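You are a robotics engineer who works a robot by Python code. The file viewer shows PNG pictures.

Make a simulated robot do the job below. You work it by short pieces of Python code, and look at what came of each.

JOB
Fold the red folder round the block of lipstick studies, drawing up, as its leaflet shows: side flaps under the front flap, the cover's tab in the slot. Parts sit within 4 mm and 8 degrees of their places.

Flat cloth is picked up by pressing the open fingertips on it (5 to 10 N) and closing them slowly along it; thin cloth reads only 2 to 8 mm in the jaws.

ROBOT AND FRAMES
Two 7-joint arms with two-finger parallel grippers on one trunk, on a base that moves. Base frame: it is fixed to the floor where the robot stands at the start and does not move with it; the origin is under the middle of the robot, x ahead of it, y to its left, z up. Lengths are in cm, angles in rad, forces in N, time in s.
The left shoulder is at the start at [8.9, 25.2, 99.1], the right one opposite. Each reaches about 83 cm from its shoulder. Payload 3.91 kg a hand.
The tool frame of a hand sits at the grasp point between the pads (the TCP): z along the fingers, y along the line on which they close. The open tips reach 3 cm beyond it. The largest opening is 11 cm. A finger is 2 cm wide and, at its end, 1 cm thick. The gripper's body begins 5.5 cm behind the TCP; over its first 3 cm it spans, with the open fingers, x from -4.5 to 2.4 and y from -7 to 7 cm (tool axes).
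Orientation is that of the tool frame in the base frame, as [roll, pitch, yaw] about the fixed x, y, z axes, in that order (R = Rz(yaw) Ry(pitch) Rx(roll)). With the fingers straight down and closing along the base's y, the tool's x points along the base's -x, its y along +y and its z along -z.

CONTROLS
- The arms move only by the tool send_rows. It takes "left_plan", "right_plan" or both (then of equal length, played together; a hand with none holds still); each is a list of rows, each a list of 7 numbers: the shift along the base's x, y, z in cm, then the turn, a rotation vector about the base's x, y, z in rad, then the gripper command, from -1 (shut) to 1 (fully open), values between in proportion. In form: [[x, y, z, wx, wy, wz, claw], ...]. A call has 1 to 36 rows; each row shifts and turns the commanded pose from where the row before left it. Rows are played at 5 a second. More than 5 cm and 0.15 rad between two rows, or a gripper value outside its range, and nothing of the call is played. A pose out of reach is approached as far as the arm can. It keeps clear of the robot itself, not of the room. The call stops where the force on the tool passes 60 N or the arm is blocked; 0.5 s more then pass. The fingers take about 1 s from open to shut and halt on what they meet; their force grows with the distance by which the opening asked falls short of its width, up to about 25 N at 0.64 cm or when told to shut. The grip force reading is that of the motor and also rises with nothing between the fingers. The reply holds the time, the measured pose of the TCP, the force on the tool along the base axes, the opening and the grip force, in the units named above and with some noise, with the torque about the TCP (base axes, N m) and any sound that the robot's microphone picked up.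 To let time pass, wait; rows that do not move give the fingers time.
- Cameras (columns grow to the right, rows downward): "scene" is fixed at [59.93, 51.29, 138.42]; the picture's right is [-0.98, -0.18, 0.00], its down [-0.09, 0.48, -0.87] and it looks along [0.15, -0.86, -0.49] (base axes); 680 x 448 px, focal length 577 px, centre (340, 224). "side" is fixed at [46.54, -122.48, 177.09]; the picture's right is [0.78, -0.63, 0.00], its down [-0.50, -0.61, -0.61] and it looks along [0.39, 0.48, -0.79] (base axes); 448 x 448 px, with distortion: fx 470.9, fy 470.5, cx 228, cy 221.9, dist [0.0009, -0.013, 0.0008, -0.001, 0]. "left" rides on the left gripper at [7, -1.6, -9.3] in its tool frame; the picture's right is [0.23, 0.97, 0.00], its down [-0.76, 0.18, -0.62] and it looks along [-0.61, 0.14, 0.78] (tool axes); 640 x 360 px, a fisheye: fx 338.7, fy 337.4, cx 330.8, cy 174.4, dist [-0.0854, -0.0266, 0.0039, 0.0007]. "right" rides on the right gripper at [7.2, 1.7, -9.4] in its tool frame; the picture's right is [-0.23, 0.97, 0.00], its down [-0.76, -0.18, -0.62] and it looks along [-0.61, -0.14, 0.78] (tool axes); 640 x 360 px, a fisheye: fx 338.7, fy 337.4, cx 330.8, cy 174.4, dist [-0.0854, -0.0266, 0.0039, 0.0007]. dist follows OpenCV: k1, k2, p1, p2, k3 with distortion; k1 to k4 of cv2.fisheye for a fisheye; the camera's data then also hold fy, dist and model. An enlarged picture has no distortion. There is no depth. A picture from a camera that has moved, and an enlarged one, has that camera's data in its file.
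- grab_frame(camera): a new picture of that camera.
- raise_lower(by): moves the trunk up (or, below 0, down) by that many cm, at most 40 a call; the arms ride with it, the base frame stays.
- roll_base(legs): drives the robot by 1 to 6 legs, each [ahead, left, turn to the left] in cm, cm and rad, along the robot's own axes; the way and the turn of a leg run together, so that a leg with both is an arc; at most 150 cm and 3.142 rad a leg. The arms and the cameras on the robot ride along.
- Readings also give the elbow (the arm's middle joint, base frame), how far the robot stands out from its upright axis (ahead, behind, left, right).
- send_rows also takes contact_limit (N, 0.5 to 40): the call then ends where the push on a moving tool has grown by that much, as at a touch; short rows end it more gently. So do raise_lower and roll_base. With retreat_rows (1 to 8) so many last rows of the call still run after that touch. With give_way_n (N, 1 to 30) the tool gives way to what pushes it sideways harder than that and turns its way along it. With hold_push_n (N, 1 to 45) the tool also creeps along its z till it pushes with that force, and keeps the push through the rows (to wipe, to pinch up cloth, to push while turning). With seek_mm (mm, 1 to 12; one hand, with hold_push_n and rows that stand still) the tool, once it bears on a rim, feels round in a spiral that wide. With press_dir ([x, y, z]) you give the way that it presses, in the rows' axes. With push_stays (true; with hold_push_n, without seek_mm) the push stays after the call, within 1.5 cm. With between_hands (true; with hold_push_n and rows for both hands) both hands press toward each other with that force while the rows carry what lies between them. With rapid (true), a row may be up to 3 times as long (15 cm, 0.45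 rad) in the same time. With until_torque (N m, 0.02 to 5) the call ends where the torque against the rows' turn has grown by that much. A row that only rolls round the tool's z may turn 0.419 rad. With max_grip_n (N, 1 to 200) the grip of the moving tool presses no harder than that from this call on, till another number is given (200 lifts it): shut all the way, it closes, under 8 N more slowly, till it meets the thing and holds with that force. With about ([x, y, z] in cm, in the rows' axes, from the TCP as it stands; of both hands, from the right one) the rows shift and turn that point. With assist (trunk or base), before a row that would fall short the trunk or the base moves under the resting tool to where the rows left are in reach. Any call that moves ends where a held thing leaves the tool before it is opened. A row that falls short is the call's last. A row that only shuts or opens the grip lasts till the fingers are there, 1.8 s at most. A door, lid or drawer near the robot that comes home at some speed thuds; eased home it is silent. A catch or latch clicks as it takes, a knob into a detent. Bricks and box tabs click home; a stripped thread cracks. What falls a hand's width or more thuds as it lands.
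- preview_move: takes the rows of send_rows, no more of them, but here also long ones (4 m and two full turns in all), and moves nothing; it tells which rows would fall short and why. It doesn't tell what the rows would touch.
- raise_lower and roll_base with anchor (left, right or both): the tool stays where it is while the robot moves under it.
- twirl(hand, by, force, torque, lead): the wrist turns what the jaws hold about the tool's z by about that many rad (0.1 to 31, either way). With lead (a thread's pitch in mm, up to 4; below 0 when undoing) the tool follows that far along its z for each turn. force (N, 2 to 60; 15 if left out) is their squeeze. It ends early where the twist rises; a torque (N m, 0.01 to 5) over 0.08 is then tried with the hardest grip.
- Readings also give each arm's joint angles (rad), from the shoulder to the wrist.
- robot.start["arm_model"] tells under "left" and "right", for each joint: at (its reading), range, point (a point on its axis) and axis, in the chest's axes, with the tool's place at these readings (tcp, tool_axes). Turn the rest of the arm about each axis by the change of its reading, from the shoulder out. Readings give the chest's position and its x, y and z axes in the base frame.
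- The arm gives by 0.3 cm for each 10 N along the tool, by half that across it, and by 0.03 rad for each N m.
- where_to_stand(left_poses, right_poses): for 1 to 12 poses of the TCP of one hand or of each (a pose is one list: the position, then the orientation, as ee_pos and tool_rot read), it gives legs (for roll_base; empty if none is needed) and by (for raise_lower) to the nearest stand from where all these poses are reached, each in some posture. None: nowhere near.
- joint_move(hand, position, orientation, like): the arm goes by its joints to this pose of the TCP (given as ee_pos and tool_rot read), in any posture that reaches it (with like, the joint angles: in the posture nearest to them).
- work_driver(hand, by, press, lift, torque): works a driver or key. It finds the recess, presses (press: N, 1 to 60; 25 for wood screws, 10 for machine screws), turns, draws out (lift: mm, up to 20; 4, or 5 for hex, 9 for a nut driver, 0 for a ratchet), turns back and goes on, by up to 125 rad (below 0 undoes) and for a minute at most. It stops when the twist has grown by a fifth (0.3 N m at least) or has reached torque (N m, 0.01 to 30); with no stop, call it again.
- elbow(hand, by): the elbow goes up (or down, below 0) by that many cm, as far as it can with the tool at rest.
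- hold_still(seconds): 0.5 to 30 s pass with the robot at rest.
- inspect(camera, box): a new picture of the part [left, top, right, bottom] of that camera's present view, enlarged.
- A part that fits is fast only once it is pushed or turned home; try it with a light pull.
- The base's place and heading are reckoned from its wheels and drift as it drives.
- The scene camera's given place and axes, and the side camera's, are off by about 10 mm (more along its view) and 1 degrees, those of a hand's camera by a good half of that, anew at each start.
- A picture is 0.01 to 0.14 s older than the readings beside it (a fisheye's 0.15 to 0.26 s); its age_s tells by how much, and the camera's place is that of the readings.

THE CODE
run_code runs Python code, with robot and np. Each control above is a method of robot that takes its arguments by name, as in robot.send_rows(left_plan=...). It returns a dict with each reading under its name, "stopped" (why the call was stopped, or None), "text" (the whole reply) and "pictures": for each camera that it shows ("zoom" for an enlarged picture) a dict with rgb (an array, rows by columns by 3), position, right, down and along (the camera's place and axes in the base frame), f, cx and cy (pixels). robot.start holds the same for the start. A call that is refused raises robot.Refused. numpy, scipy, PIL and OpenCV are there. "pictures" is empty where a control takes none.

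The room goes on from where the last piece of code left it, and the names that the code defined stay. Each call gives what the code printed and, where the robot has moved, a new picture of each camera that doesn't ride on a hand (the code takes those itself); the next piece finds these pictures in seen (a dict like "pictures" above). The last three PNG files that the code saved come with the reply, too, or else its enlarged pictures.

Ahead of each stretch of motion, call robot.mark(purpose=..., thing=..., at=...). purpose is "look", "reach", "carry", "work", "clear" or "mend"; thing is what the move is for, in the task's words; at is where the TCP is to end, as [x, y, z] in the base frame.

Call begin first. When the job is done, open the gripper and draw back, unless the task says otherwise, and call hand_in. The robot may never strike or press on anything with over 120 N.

Request:
begin()

```text
The code runs in /workdir/runs/start0.
t: 0.0
left_ee_pos: [42.96, 4.9, 105.84]
left_tool_rot: [-3.14, -0.001, -3.141]
left_contact_force: [-0.4, -0.6, 1.0]
left_wrist_torque: [-0.03, 0.0, 0.02]
left_gripper_width: 10.99
left_grasp_force: 0.0
left_joint angles: [2.527, 0.29, -1.161, 1.681, 1.974, -2.011, 1.548]
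left_elbow: [39.62, 32.28, 110.73]
right_ee_pos: [41.11, -28.25, 104.3]
right_tool_rot: [-3.141, 0.0, 3.142]
right_contact_force: [-1.0, 0.2, 0.5]
right_wrist_torque: [0.04, -0.01, 0.01]
right_gripper_width: 10.97
right_grasp_force: 0.0
right_joint angles: [0.363, 2.327, 0.712, 1.972, 2.358, -1.55, 0.771]
right_elbow: [17.47, -48.32, 122.01]
trunk travel left (down, up): [-25.0, 26.4]
robot x, y, heading: [0.07, -0.05, 0.001]
stands out: [48.7, 32.1, 39.1, 56.1]
chest position: [7.36, 0.05, 100.29]
chest axes: [[0.8068, 0.0, -0.5908], [0.0, 1.0, 0.0], [0.5908, 0.0, 0.8068]]
at 0 s; pictures: scene, side
```

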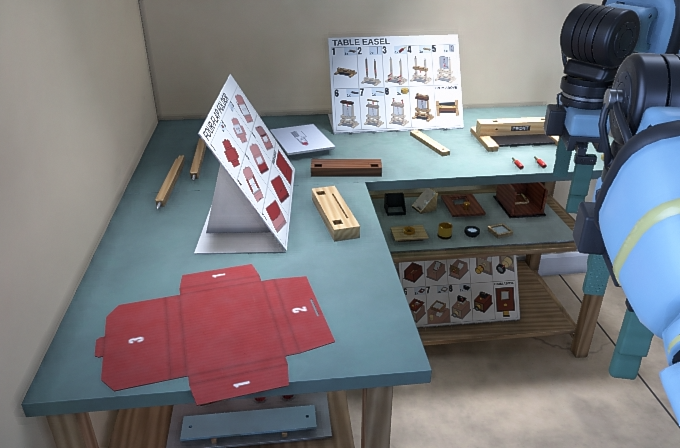

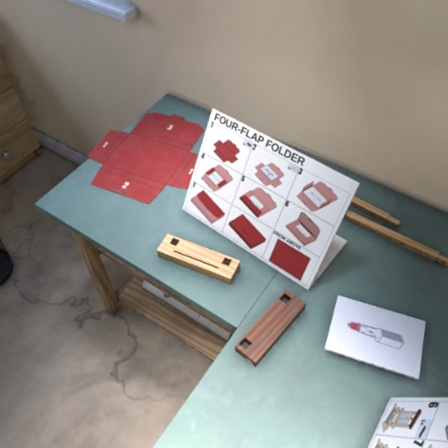

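```python
from PIL import Image
import os, json
def save(p, name):
    Image.fromarray(np.asarray(p['rgb']).astype(np.uint8)).save(name)
print(robot.start.keys())
for k,v in robot.start['pictures'].items():
    print(k, {a:b for a,b in v.items() if a!='rgb'})
r=robot.inspect(camera='side', box=[175,100,365,290]); save(r['pictures']['zoom'],'leaf.png'); print(r['text'])
r=robot.inspect(camera='scene', box=[80,240,350,420]); save(r['pictures']['zoom'],'folder.png'); print(r['text'])
r=robot.inspect(camera='side', box=[310,270,440,400]); save(r['pictures']['zoom'],'block.png')
```

```text
dict_keys(['stopped', 'text', 't', 'left_ee_pos', 'left_tool_rot', 'left_contact_force', 'left_wrist_torque', 'left_gripper_width', 'left_grasp_force', 'left_joint angles', 'left_elbow', 'right_ee_pos', 'right_tool_rot', 'right_contact_force', 'right_wrist_torque', 'right_gripper_width', 'right_grasp_force', 'right_joint angles', 'right_elbow', 'trunk travel left (down, up)', 'robot x, y, heading', 'stands out', 'chest position', 'chest axes', 'pictures', 'arm_model'])
scene {'position': array([ 59.93,  51.29, 138.42]), 'right': array([-0.9843, -0.1762,  0.    ]), 'down': array([-0.0861,  0.4808, -0.8726]), 'along': array([ 0.1538, -0.8589, -0.4884]), 'f': 577.2, 'cx': 340.0, 'cy': 224.0, 'age_s': 0.112}
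right {'position': array([ 34.02, -26.5 , 113.63]), 'right': array([0.2273, 0.9739, 0.0013]), 'down': array([ 0.7605, -0.1783,  0.6244]), 'along': array([ 0.6083, -0.1409, -0.7811]), 'f': 338.7, 'cx': 330.8, 'cy': 174.4, 'fy': 337.4, 'dist': array([-0.0854, -0.0266,  0.0039,  0.0007]), 'model': 'fisheye', 'age_s': 0.165}
left {'position': array([ 35.87,   3.23, 115.12]), 'right': array([-2.276e-01,  9.738e-01, -4.000e-04]), 'down': array([0.7625, 0.1785, 0.6218]), 'along': array([ 0.6056,  0.1412, -0.7831]), 'f': 338.7, 'cx': 330.8, 'cy': 174.4, 'fy': 337.4, 'dist': array([-0.0854, -0.0266,  0.0039,  0.0007]), 'model': 'fisheye', 'age_s': 0.232}
side {'position': array([  46.54, -122.48,  177.09]), 'right': array([ 0.777 , -0.6295,  0.    ]), 'down': array([-0.4965, -0.6129, -0.6147]), 'along': array([ 0.3869,  0.4776, -0.7888]), 'f': 470.9, 'cx': 228.0, 'cy': 221.9, 'fy': 470.5, 'dist': array([ 0.0009, -0.013 ,  0.0008, -0.001 ,  0.    ]), 'model': 'radial', 'age_s': 0.057}
2.35 times; it has an f, cx and cy of its own
2.49 times; it has an f, cx and cy of its own
at 0 s; pictures: leaf.png, folder.png, block.png
```

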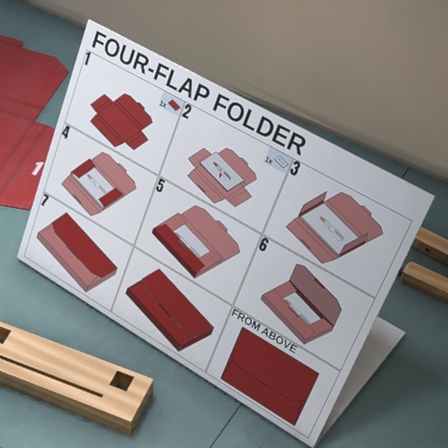

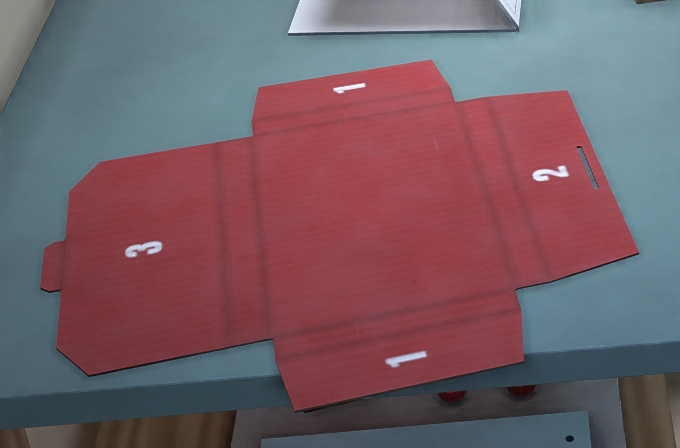

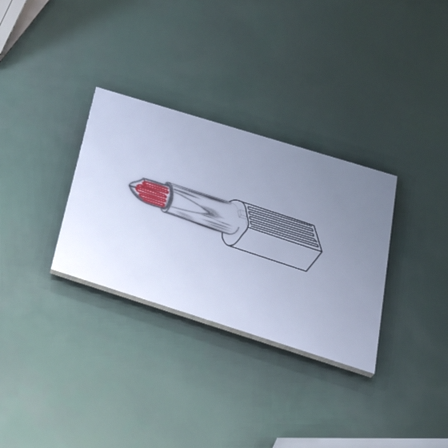

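```python
def zoom(cam, box, name, up=2):
    r=robot.inspect(camera=cam, box=box); p=r['pictures']['zoom']
    im=Image.fromarray(np.asarray(p['rgb']).astype(np.uint8))
    if up!=1: im=im.resize((im.width*up,im.height*up),Image.LANCZOS)
    im.save(name); return p
zoom('side',[205,125,290,210],'l1.png')
zoom('side',[265,165,350,250],'l2.png')
zoom('side',[185,165,270,250],'l3.png')
```

```text
at 0 s; pictures: l1.png, l2.png, l3.png
```

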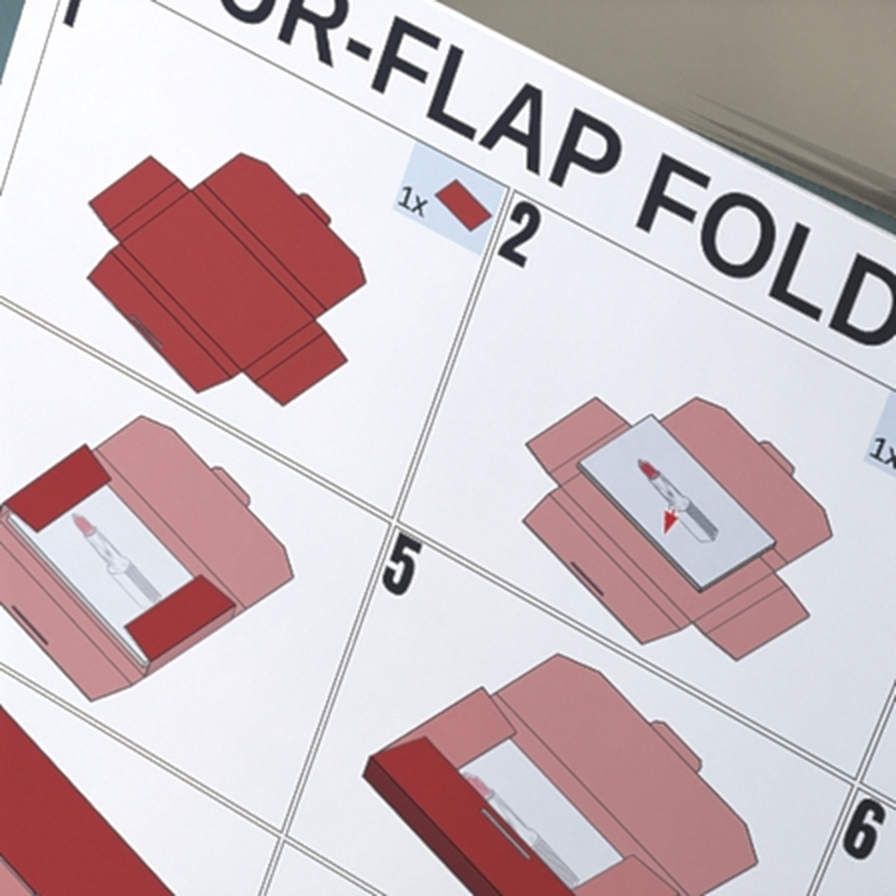

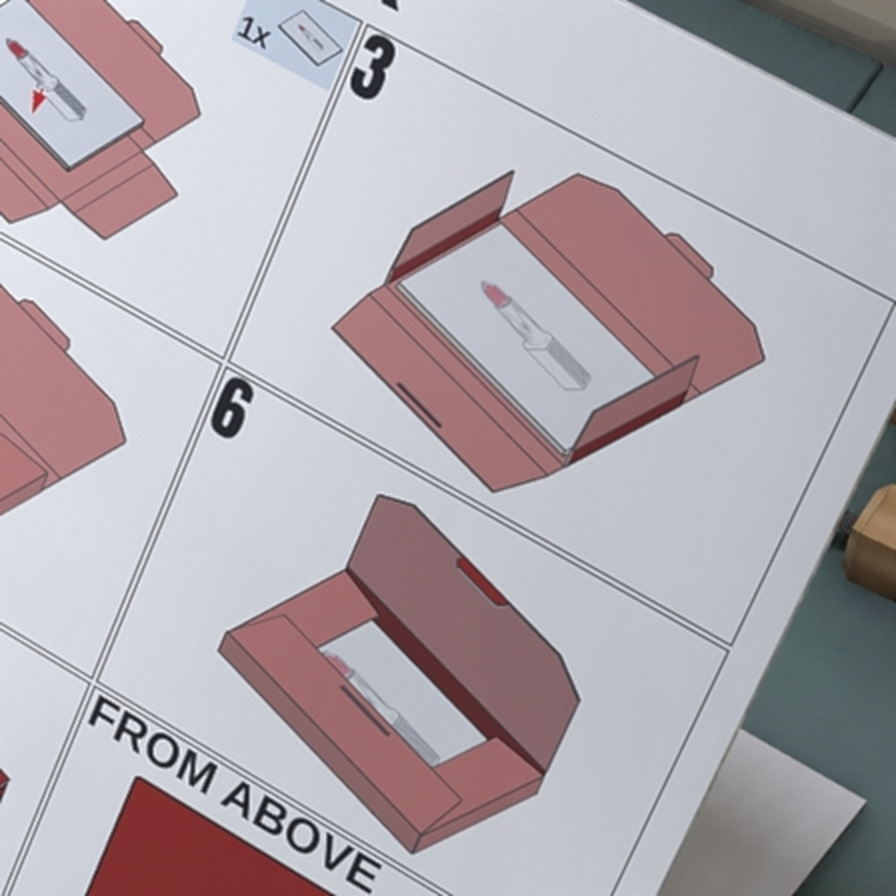

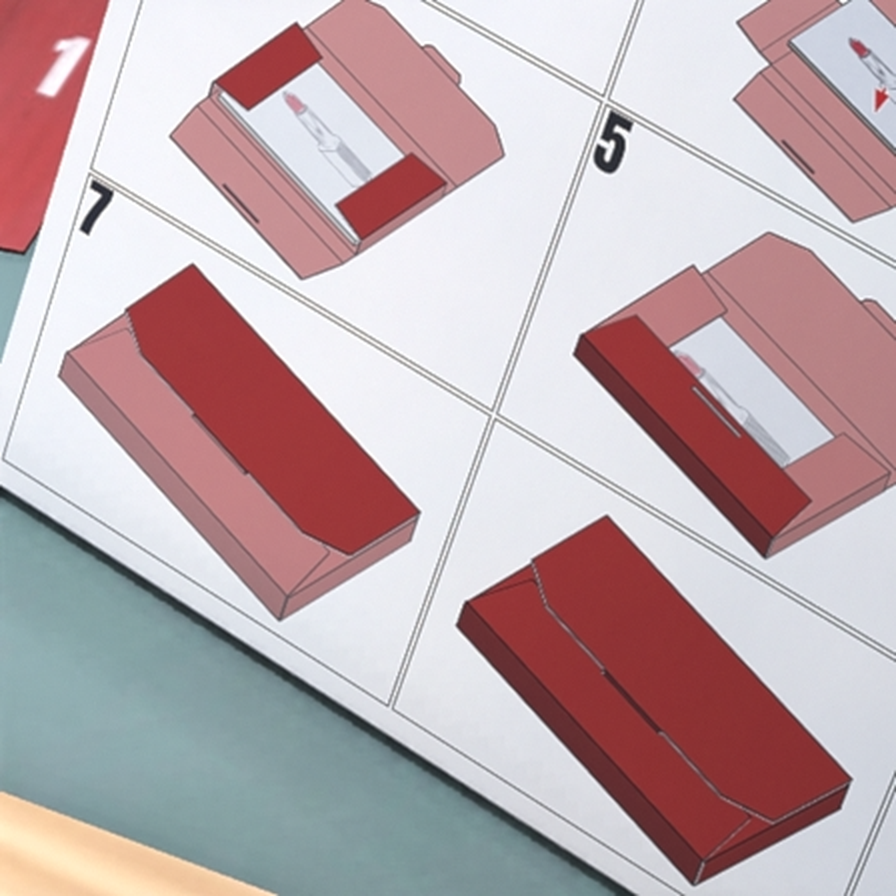

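```python
zoom('side',[225,205,315,295],'l4.png')
for c in ['left','right']:
    r=robot.grab_frame(camera=c); save(r['pictures'][c],c+'.png')
print(json.dumps(robot.start['arm_model'],default=lambda o:o.tolist()))
```

```text
{"left": {"at": [2.52724, 0.29042, -1.16064, 1.68005, 1.97362, -2.0101, 1.54758], "range": [[-1.15192, 2.96706], [-0.40143, 2.56563], [-2.56563, 2.56563], [0.03491, 2.51327], [-2.86234, 2.86234], [-2.00713, 2.00713], [-3.00197, 3.00197]], "point": [[2.0, 18.2, 0.0], [2.0, 25.2, 0.0], [7.51, 28.06, 7.82], [19.86, 32.09, 27.39], [19.15, 23.77, 33.37], [14.27, 4.87, 40.82], [17.51, 4.87, 36.38]], "axis": [[0.0, -1.0, 0.0], [-0.8172, 0.0, 0.5764], [-0.5523, -0.2863, -0.783], [0.8152, -0.3821, -0.4353], [0.2337, 0.9046, -0.3564], [-0.8071, -0.0239, -0.5899], [-0.5901, 0.0004, 0.8073]], "slides": [false, false, false, false, false, false, false], "tcp": [25.48, 4.86, 25.48], "tool_axes": [[-0.8073, -0.0007, -0.5901], [-0.0003, 1.0, -0.0008], [0.5901, -0.0004, -0.8073]]}, "right": {"at": [0.36268, 2.32617, 0.71209, 1.97187, 2.35846, -1.54915, 0.77074], "range": [[-1.15192, 2.96706], [-0.40143, 2.56563], [-2.56563, 2.56563], [0.03491, 2.51327], [-2.86234, 2.86234], [-2.00713, 2.00713], [-3.00197, 3.00197]], "point": [[2.0, -18.2, 0.0], [2.0, -25.2, 0.0], [-0.43, -32.47, 6.4], [-4.48, -48.08, 23.47], [1.29, -42.72, 30.07], [13.65, -28.17, 38.56], [16.9, -28.17, 34.13]], "axis": [[0.0, -1.0, 0.0], [-0.935, 0.0, -0.3547], [-0.2432, -0.728, 0.641], [-0.8064, 0.519, 0.2835], [0.5912, 0.6967, 0.4064], [0.562, -0.7172, 0.412], [0.5911, -0.0001, -0.8066]], "slides": [false, false, false, false, false, false, false], "tcp": [24.88, -28.17, 23.24], "tool_axes": [[-0.8066, -0.0002, -0.5911], [0.0, 1.0, -0.0002], [0.5911, -0.0001, -0.8066]]}}
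at 0 s; pictures: l4.png, left.png, right.png
```

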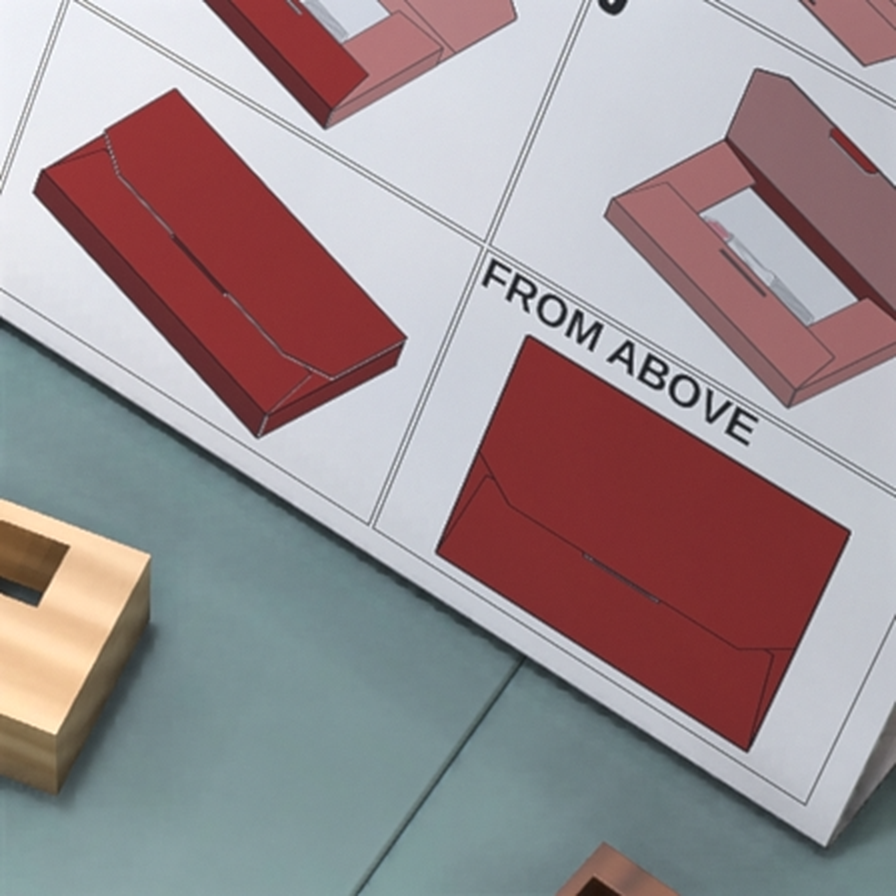

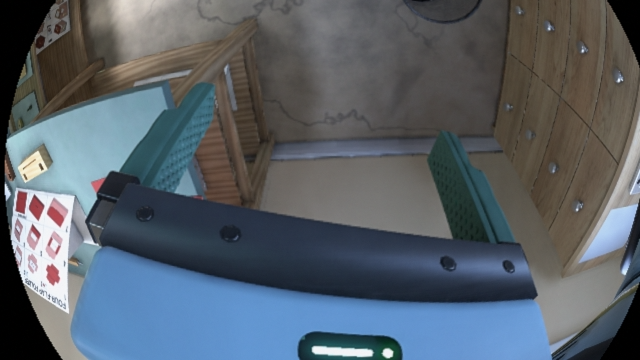

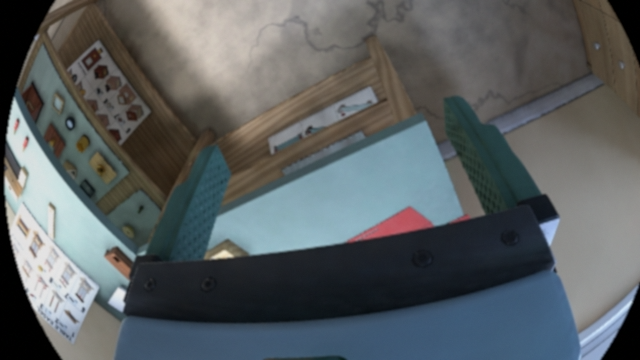

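```python
import cv2
def ray(p,u,v):
    f=p['f']; fy=p.get('fy',f)
    x=(u-p['cx'])/f; y=(v-p['cy'])/fy
    m=p.get('model')
    if m=='fisheye':
        K=np.array([[f,0,p['cx']],[0,fy,p['cy']],[0,0,1.]])
        x,y=cv2.fisheye.undistortPoints(np.array([[[u,v]]],float),K,np.array(p['dist'],float))[0,0]
    elif m=='radial':
        K=np.array([[f,0,p['cx']],[0,fy,p['cy']],[0,0,1.]])
        x,y=cv2.undistortPoints(np.array([[[u,v]]],float),K,np.array(p['dist'],float))[0,0]
    d=np.array(p['along'])+x*np.array(p['right'])+y*np.array(p['down'])
    return np.array(p['position'],float), d/np.linalg.norm(d)
def onz(p,u,v,z):
    o,d=ray(p,u,v); return o+d*(z-o[2])/d[2]
def tri(*obs):
    A=np.zeros((3,3));b=np.zeros(3);R=[]
    for p,u,v in obs:
        o,d=ray(p,u,v); M=np.eye(3)-np.outer(d,d); A+=M;b+=M@o;R.append((o,M))
    X=np.linalg.solve(A,b); return X,[float(np.linalg.norm(M@(X-o))) for o,M in R]
def proj(p,X):
    X=np.atleast_2d(np.array(X,float))-np.array(p['position'])
    c=np.stack([X@np.array(p['right']),X@np.array(p['down']),X@np.array(p['along'])],1)
    f=p['f']; fy=p.get('fy',f); K=np.array([[f,0,p['cx']],[0,fy,p['cy']],[0,0,1.]]); m=p.get('model')
    if m=='fisheye':
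        r=np.hypot(c[:,0],c[:,1]); th=np.arctan2(r,c[:,2]); k=p['dist']
        td=th*(1+k[0]*th**2+k[1]*th**4+k[2]*th**6+k[3]*th**8)
        return np.stack([f*td*c[:,0]/r+p['cx'],fy*td*c[:,1]/r+p['cy']],1)
    if m=='radial':
        return cv2.projectPoints(c,np.zeros(3),np.zeros(3),K,np.array(p['dist'],float))[0][:,0]
    return np.stack([f*c[:,0]/c[:,2]+p['cx'],fy*c[:,1]/c[:,2]+p['cy']],1)
np.set_printoptions(precision=2,suppress=True,linewidth=150)
zs_f=zoom('side',[80,90,215,225],'a.png')
zc_f=zoom('scene',[85,252,345,423],'b.png')
zc_b=zoom('scene',[250,105,360,177],'c.png')
print({a:b for a,b in zs_f.items() if a!='rgb'},zs_f['rgb'].shape)
print({a:b for a,b in zc_f.items() if a!='rgb'},zc_f['rgb'].shape)
```

```text
{'position': array([  46.54, -122.48,  177.09]), 'right': array([ 0.78, -0.63,  0.  ]), 'down': array([-0.5 , -0.61, -0.61]), 'along': array([ 0.39,  0.48, -0.79]), 'f': 1560.5, 'cx': 490.5, 'cy': 437.6, 'age_s': 0.057} (448, 448, 3)
{'position': array([ 59.93,  51.29, 138.42]), 'right': array([-0.98, -0.18,  0.  ]), 'down': array([-0.09,  0.48, -0.87]), 'along': array([ 0.15, -0.86, -0.49]), 'f': 1509.7, 'cx': 666.9, 'cy': -72.8, 'age_s': 0.112} (448, 680, 3)
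at 0 s; pictures: a.png, b.png, c.png
```

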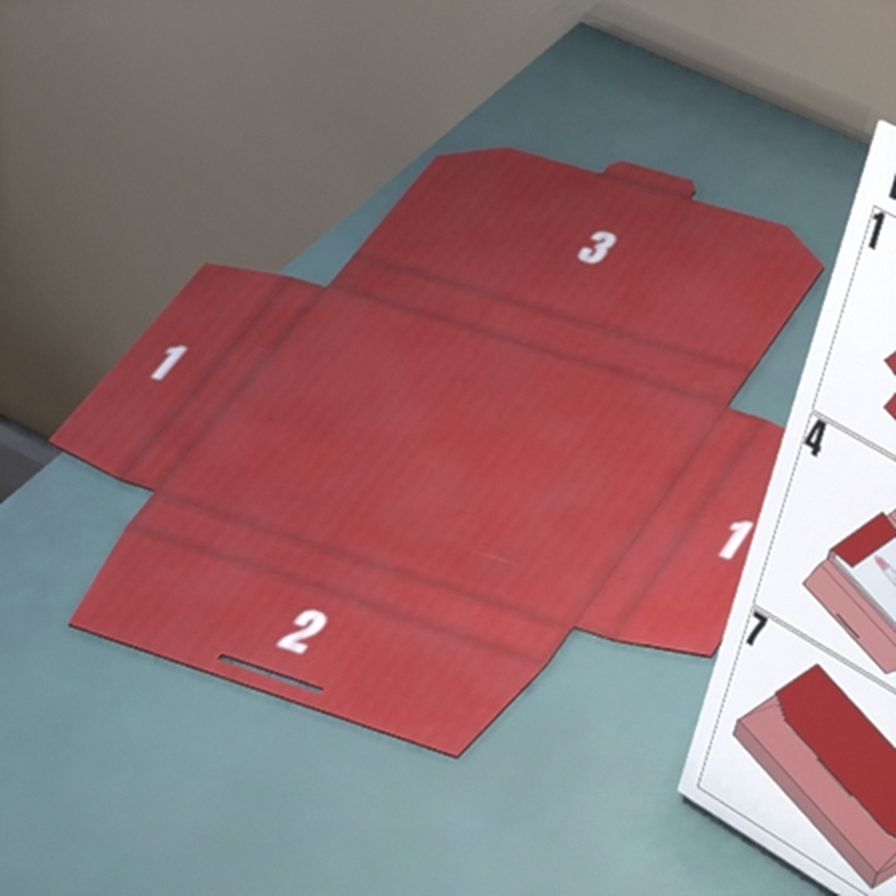

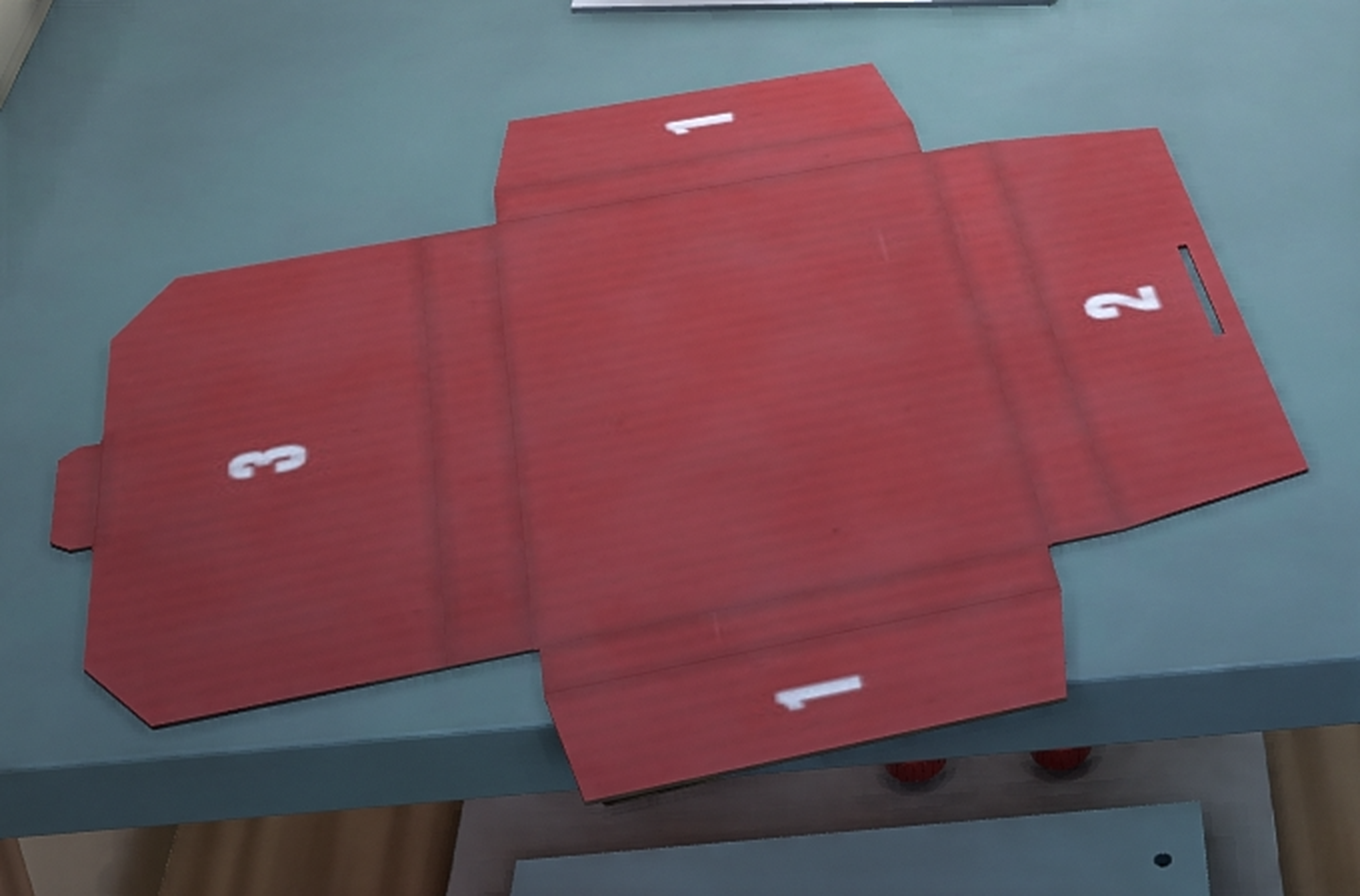

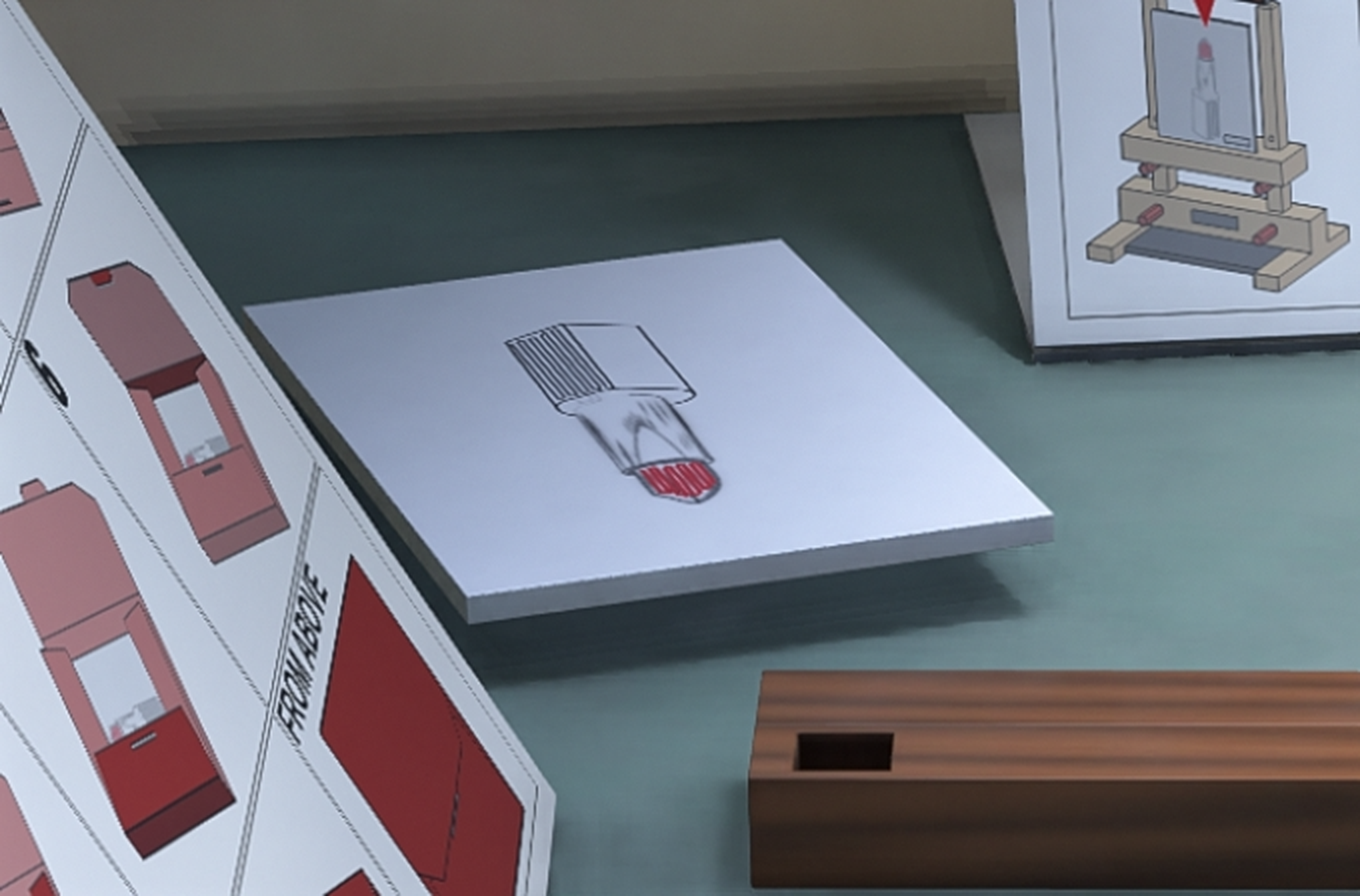

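```python
def h(u,v,s=2): return ((u+0.5)/s-0.5,(v+0.5)/s-0.5)
pairs={
'frontL':((68,625),(1307,468)),
'frontR':((457,755),(1158,128)),
'baseFL':((154,490),(1050,545)),
'baseFR':((574,627),(921,152)),
'baseBL':((328,287),(541,649)),
'baseBR':((729,408),(497,224)),
'sideLF':((50,440),(1066,697)),
'sideLB':((206,264),(585,801)),
'sideRF':((713,655),(873,63)),
'cov L1':((436,156),(154,725)),
'cov L2':((509,147),(85,668)),
'cov R2':((786,224),(111,341)),
'cov R1':((823,267),(178,278)),
'slotL':((220,657),(1220,334)),
'slotR':((323,690),(1183,245)),
}
for k,(a,b) in pairs.items():
    X,e=tri((zs_f,*h(*a)),(zc_f,*h(*b))); print(k,X,np.round(e,2))
zs_b=zoom('side',[310,270,440,400],'a.png')
bp={'b1':((96,87),(468,597)),'b2':((397,176),(244,307)),'b3':((375,373),(781,238)),'b4':((50,270),(1053,513))}
for k,(a,b) in bp.items():
    X,e=tri((zs_b,*a),(zc_b,*h(*b))); print(k,X,np.round(e,2))
S=robot.start['pictures']
zs_all=zoom('side',[0,0,448,448],'b.png',2)
zc_all=zoom('scene',[0,0,680,448],'c.png',2)
```

```text
frontL [ 74.28 -22.88  73.48] [0.18 0.18]
frontR [ 83.43 -40.58  73.78] [0.3 0.3]
baseFL [ 81.53 -17.89  73.51] [0.19 0.19]
baseFR [ 91.71 -37.53  73.73] [0.21 0.21]
baseBL [ 95.36 -10.87  73.44] [0.13 0.13]
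baseBR [105.43 -30.53  73.71] [0.2 0.2]
sideLF [ 79.43 -11.77  73.41] [0.19 0.19]
sideLB [91.67 -5.47 73.37] [0.05 0.05]
sideRF [ 95.39 -42.94  73.85] [0.31 0.31]
cov L1 [105.01  -5.85  73.55] [0.03 0.03]
cov L2 [108.27  -7.63  73.54] [0.08 0.08]
cov R2 [115.45 -21.73  73.83] [0.15 0.15]
cov R1 [114.99 -25.42  73.8 ] [0.13 0.13]
slotL [ 78.51 -29.    73.62] [0.23 0.23]
slotR [ 80.92 -33.66  73.71] [0.31 0.31]
b1 [101.74 -95.86  76.52] [0.55 0.55]
b2 [ 112.23 -113.36   76.67] [0.69 0.69]
b3 [ 100.06 -120.69   76.66] [0.71 0.71]
b4 [  89.5  -103.18   76.51] [0.51 0.51]
at 0 s; pictures: a.png, b.png, c.png
```

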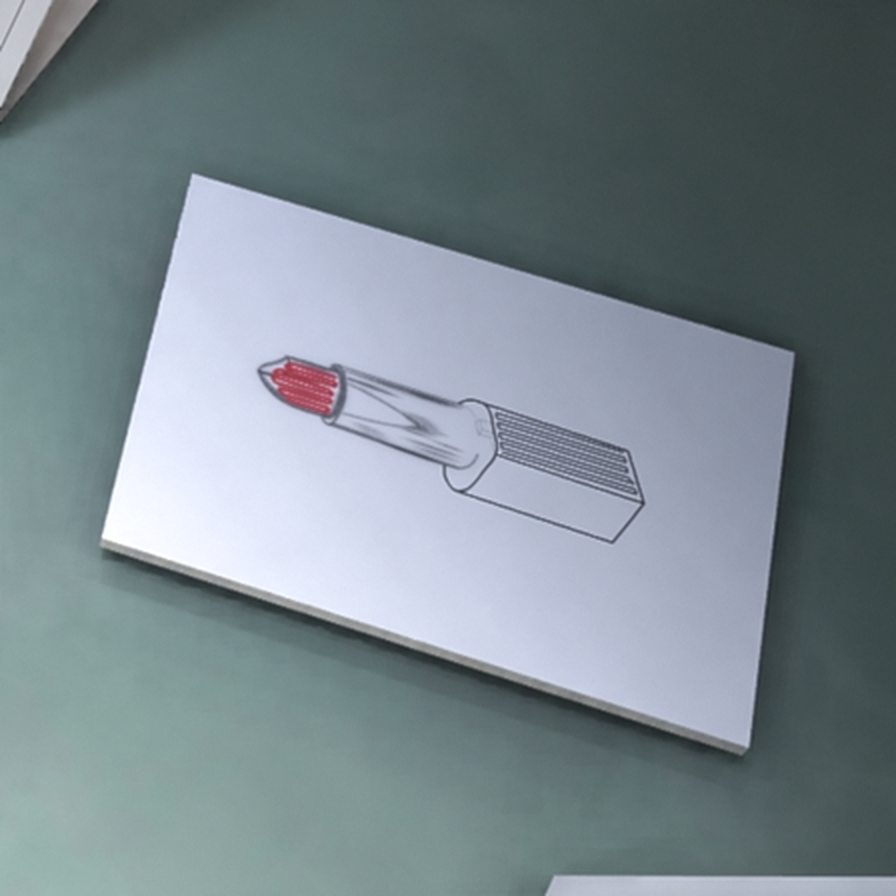

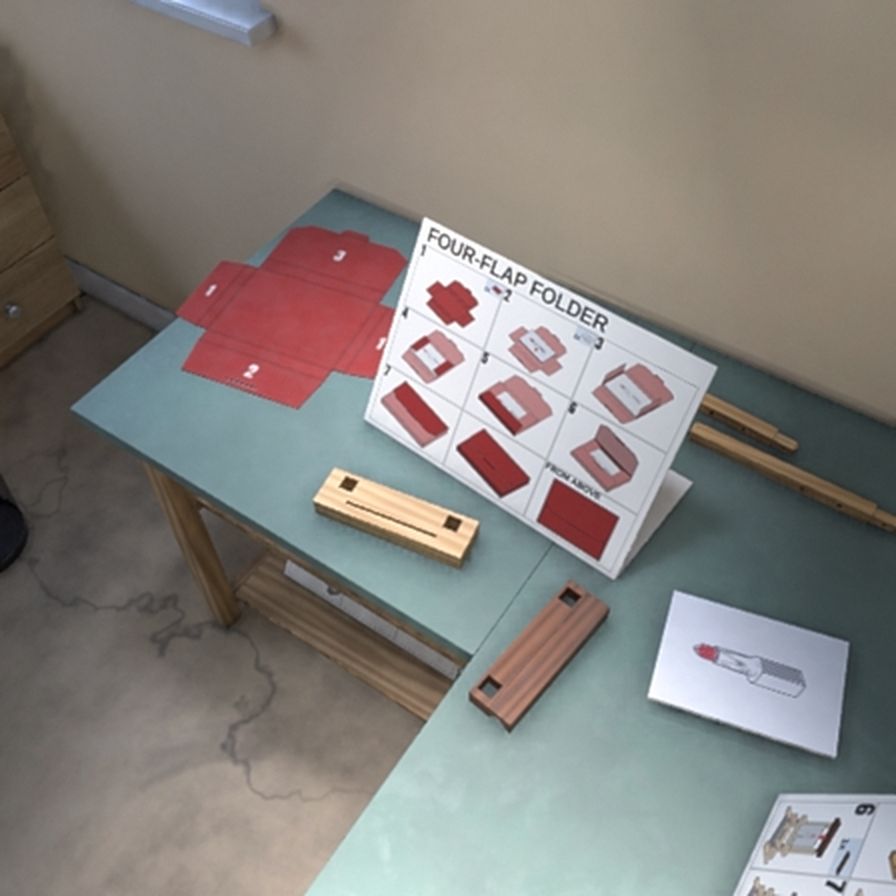

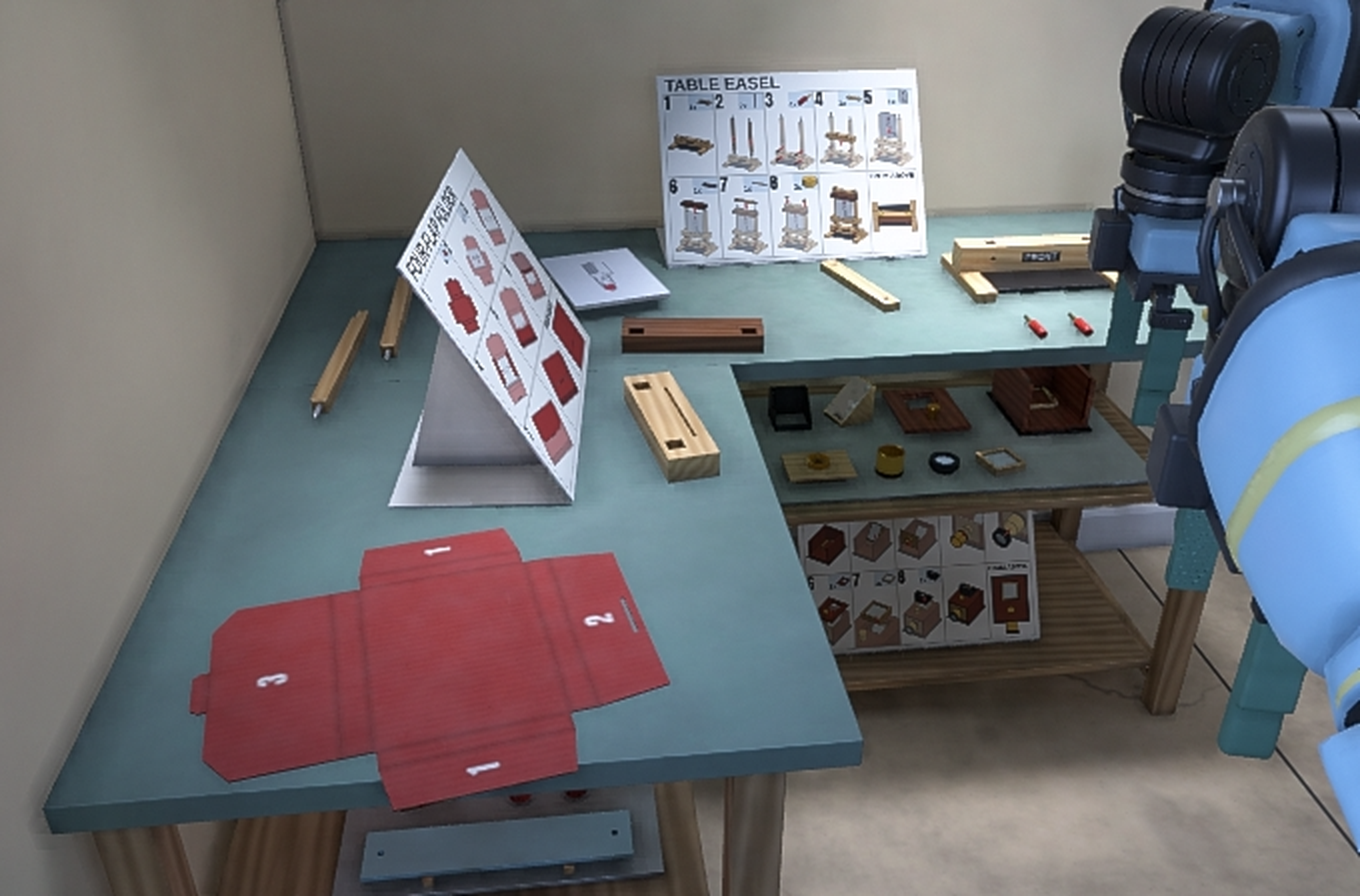

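```python
pairs={
'tab corner near':((71,409),(862,741)),
'tab corner wall':((335,188),(45,809)),
'inner corner':((470,656),(732,365)),
'leaf top L':((424,217),(397,266)),
'leaf top R':((717,368),(461,148)),
'leaf bot L':((364,419),(573,502)),
'leaf bot R':((616,575),(590,340)),
'pine 1':((334,467),(668,459)),
'pine 2':((480,515),(624,376)),
'pine 3':((461,559),(670,372)),
'pine 4':((313,502),(719,453)),
'wal 1':((572,580),(622,333)),
'wal 2':((609,608),(624,318)),
'wal 3':((510,723),(762,318)),
'wal 4':((470,694),(764,333)),
'easel leaf':((779,795),(668,266)),
}
for k,(a,b) in pairs.items():
    X,e=tri((zs_all,*h(*a)),(zc_all,*h(*b))); print(k,X,np.round(e,2))
for k,uv in {'far corner':(316,241),'far edge r':(1090,212),'near edge r':(1200,340),'leaf back':(389,505),'easel leaf R':(928,256),'stick a':(825,268),'stick b':(893,308),'easelbase':(985,302),'rod':(316,416),'rod2':(387,358)}.items():
    print(k,onz(zc_all,*h(*uv),73.6))
print(onz(zs_all,*h(306,895),73.8))
```

```text
tab corner near [ 58.12 -19.26  73.  ] [0.29 0.29]
tab corner wall [117.22  -1.08  73.31] [0.05 0.05]
inner corner [ 78.02 -85.81  73.88] [0.45 0.45]
leaf top L [104.12 -45.01 100.57] [0. 0.]
leaf top R [112.7  -86.21 100.81] [0.28 0.28]
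leaf bot L [ 89.54 -48.48  74.2 ] [0.26 0.26]
leaf bot R [ 98.43 -89.26  74.65] [0.85 0.85]
pine 1 [ 80.5  -54.6   76.86] [0.26 0.26]
pine 2 [ 89.89 -73.09  77.46] [0.73 0.73]
pine 3 [ 84.49 -76.21  76.83] [0.43 0.43]
pine 4 [ 75.33 -57.34  76.57] [0.22 0.22]
wal 1 [ 93.06 -87.03  76.84] [0.48 0.48]
wal 2 [ 93.99 -92.51  76.65] [0.45 0.45]
wal 3 [ 75.4  -95.71  76.68] [0.56 0.56]
wal 4 [ 74.31 -90.36  76.74] [0.35 0.35]
easel leaf [  93.08 -119.32   74.6 ] [0.64 0.64]
far corner [ 153.79 -122.65   73.6 ]
far edge r [  22.72 -162.22   73.6 ]
near edge r [  15.1  -105.56   73.6 ]
leaf back [108.52 -45.23  73.6 ]
easel leaf R [  51.83 -133.37   73.6 ]
stick a [  68.04 -124.8    73.6 ]
stick b [  57.06 -109.8    73.6 ]
easelbase [  43.64 -114.58   73.6 ]
rod [125.19 -62.86  73.6 ]
rod2 [123.33 -80.17  73.6 ]
[ 48.89 -95.44  73.8 ]
at 0 s; pictures: none, as the robot has not moved
```

```python
zoom('scene',[255,310,345,369],'a.png')
zoom('scene',[90,335,210,414],'b.png')
zoom('scene',[520,100,680,400],'c.png')
```

```text
at 0 s; pictures: a.png, b.png, c.png
```

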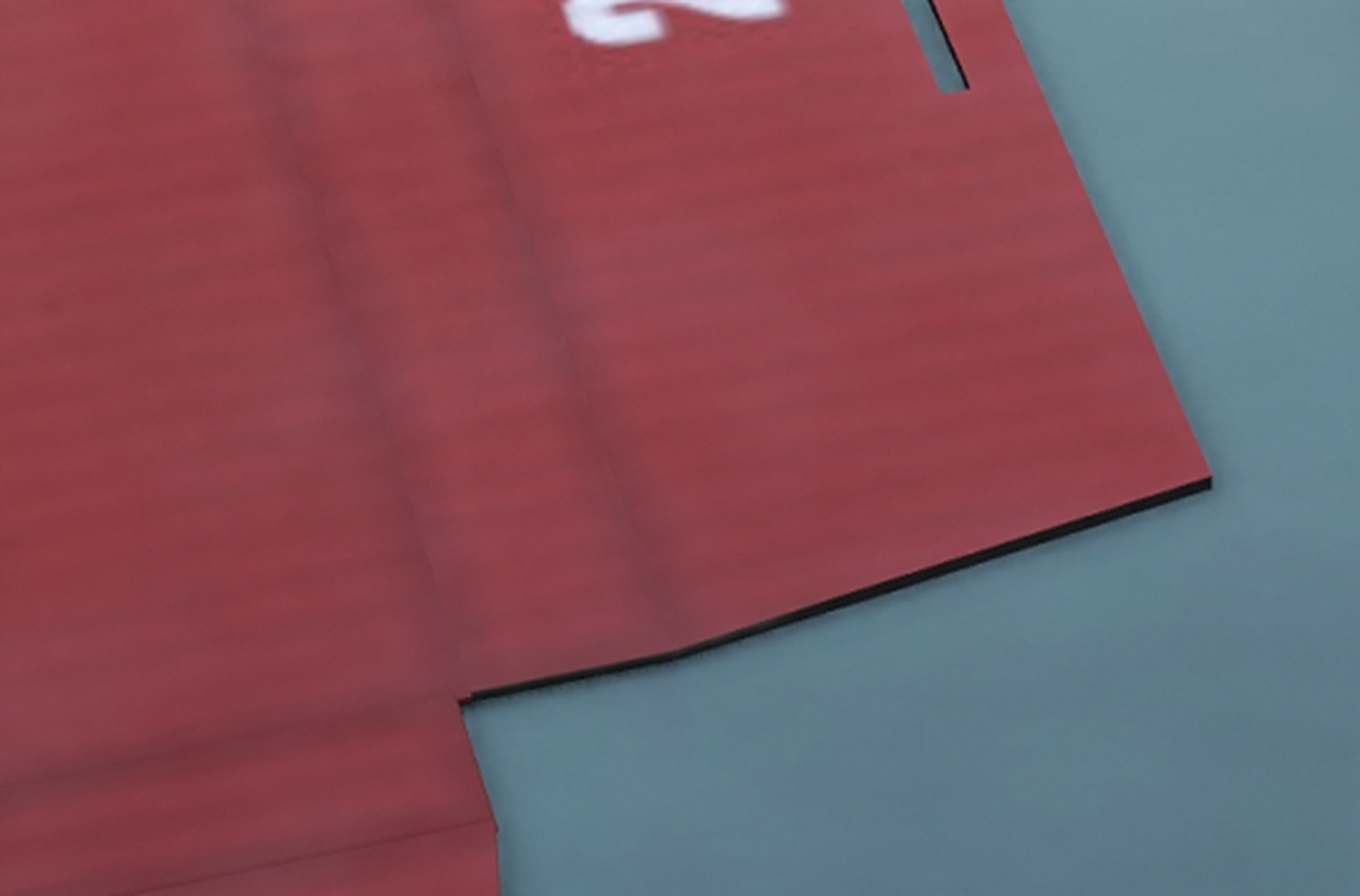

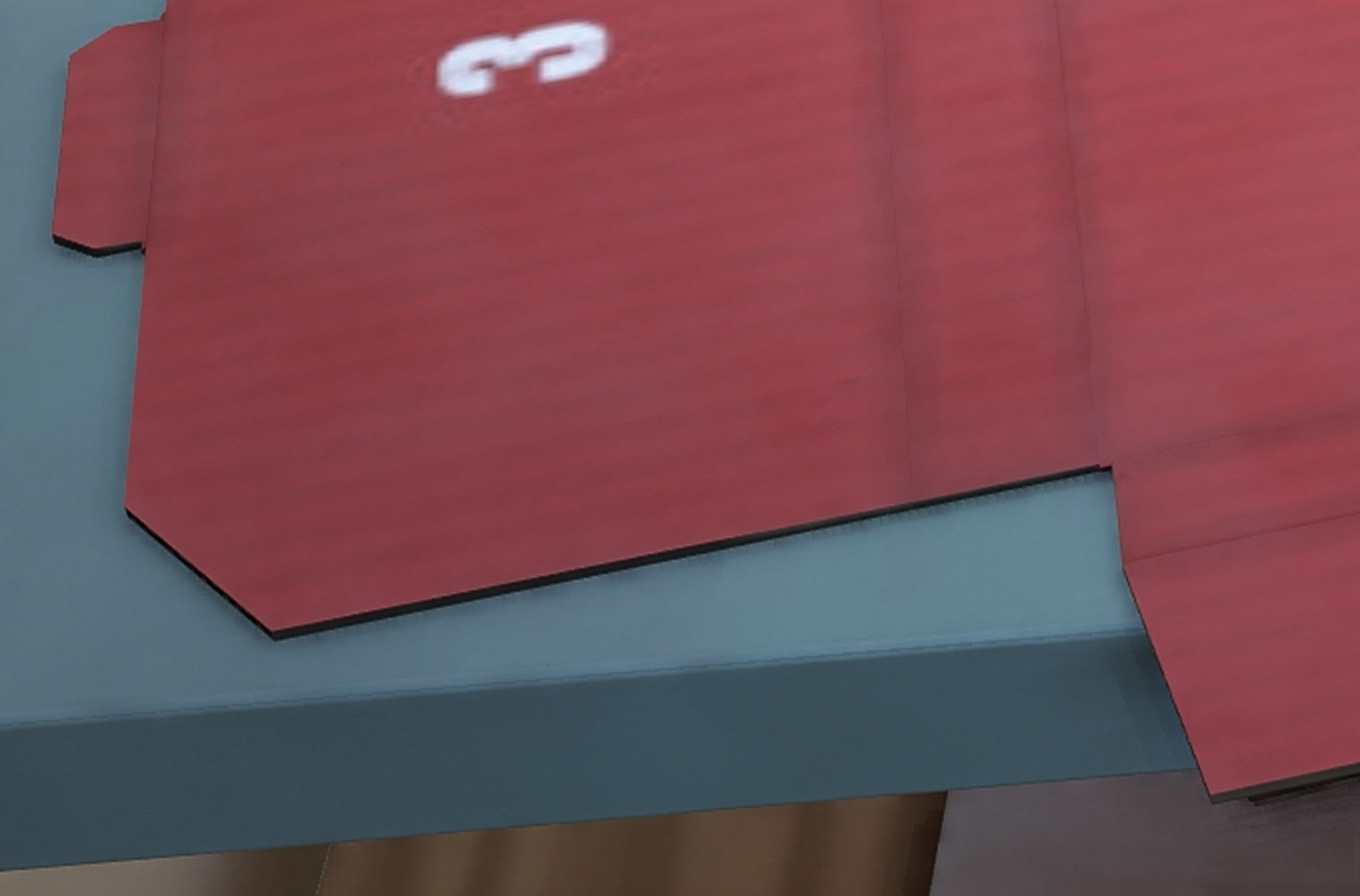

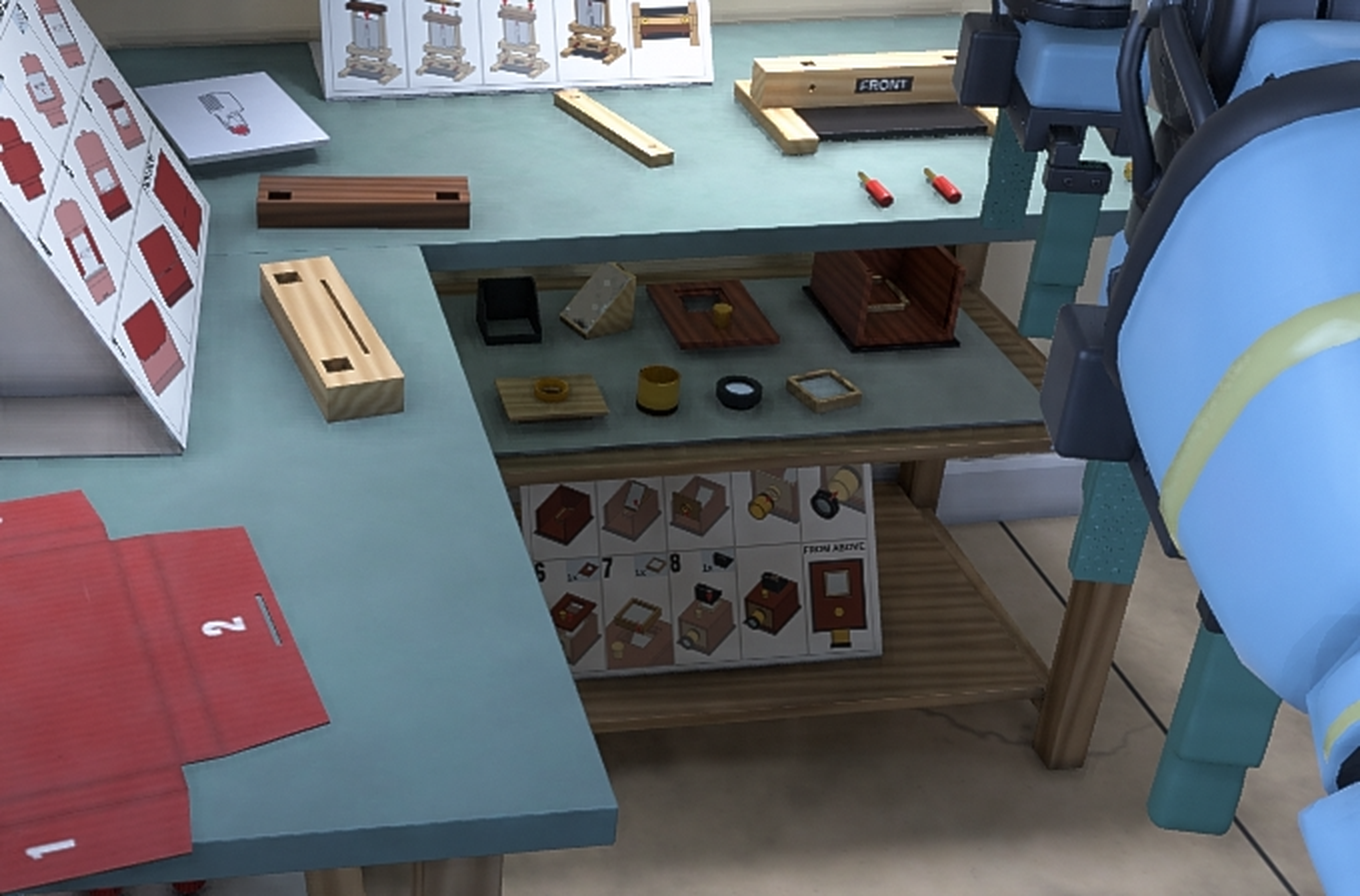

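```python
zf1=zoom('scene',[540,90,640,230],'a.png')
zf2=zoom('scene',[560,240,680,390],'b.png')
r=robot.inspect(camera='left',box=[380,100,580,300]); Image.fromarray(r['pictures']['zoom']['rgb']).resize((1280,720),Image.LANCZOS).save('c.png')
```

```text
at 0 s; pictures: a.png, b.png, c.png
```

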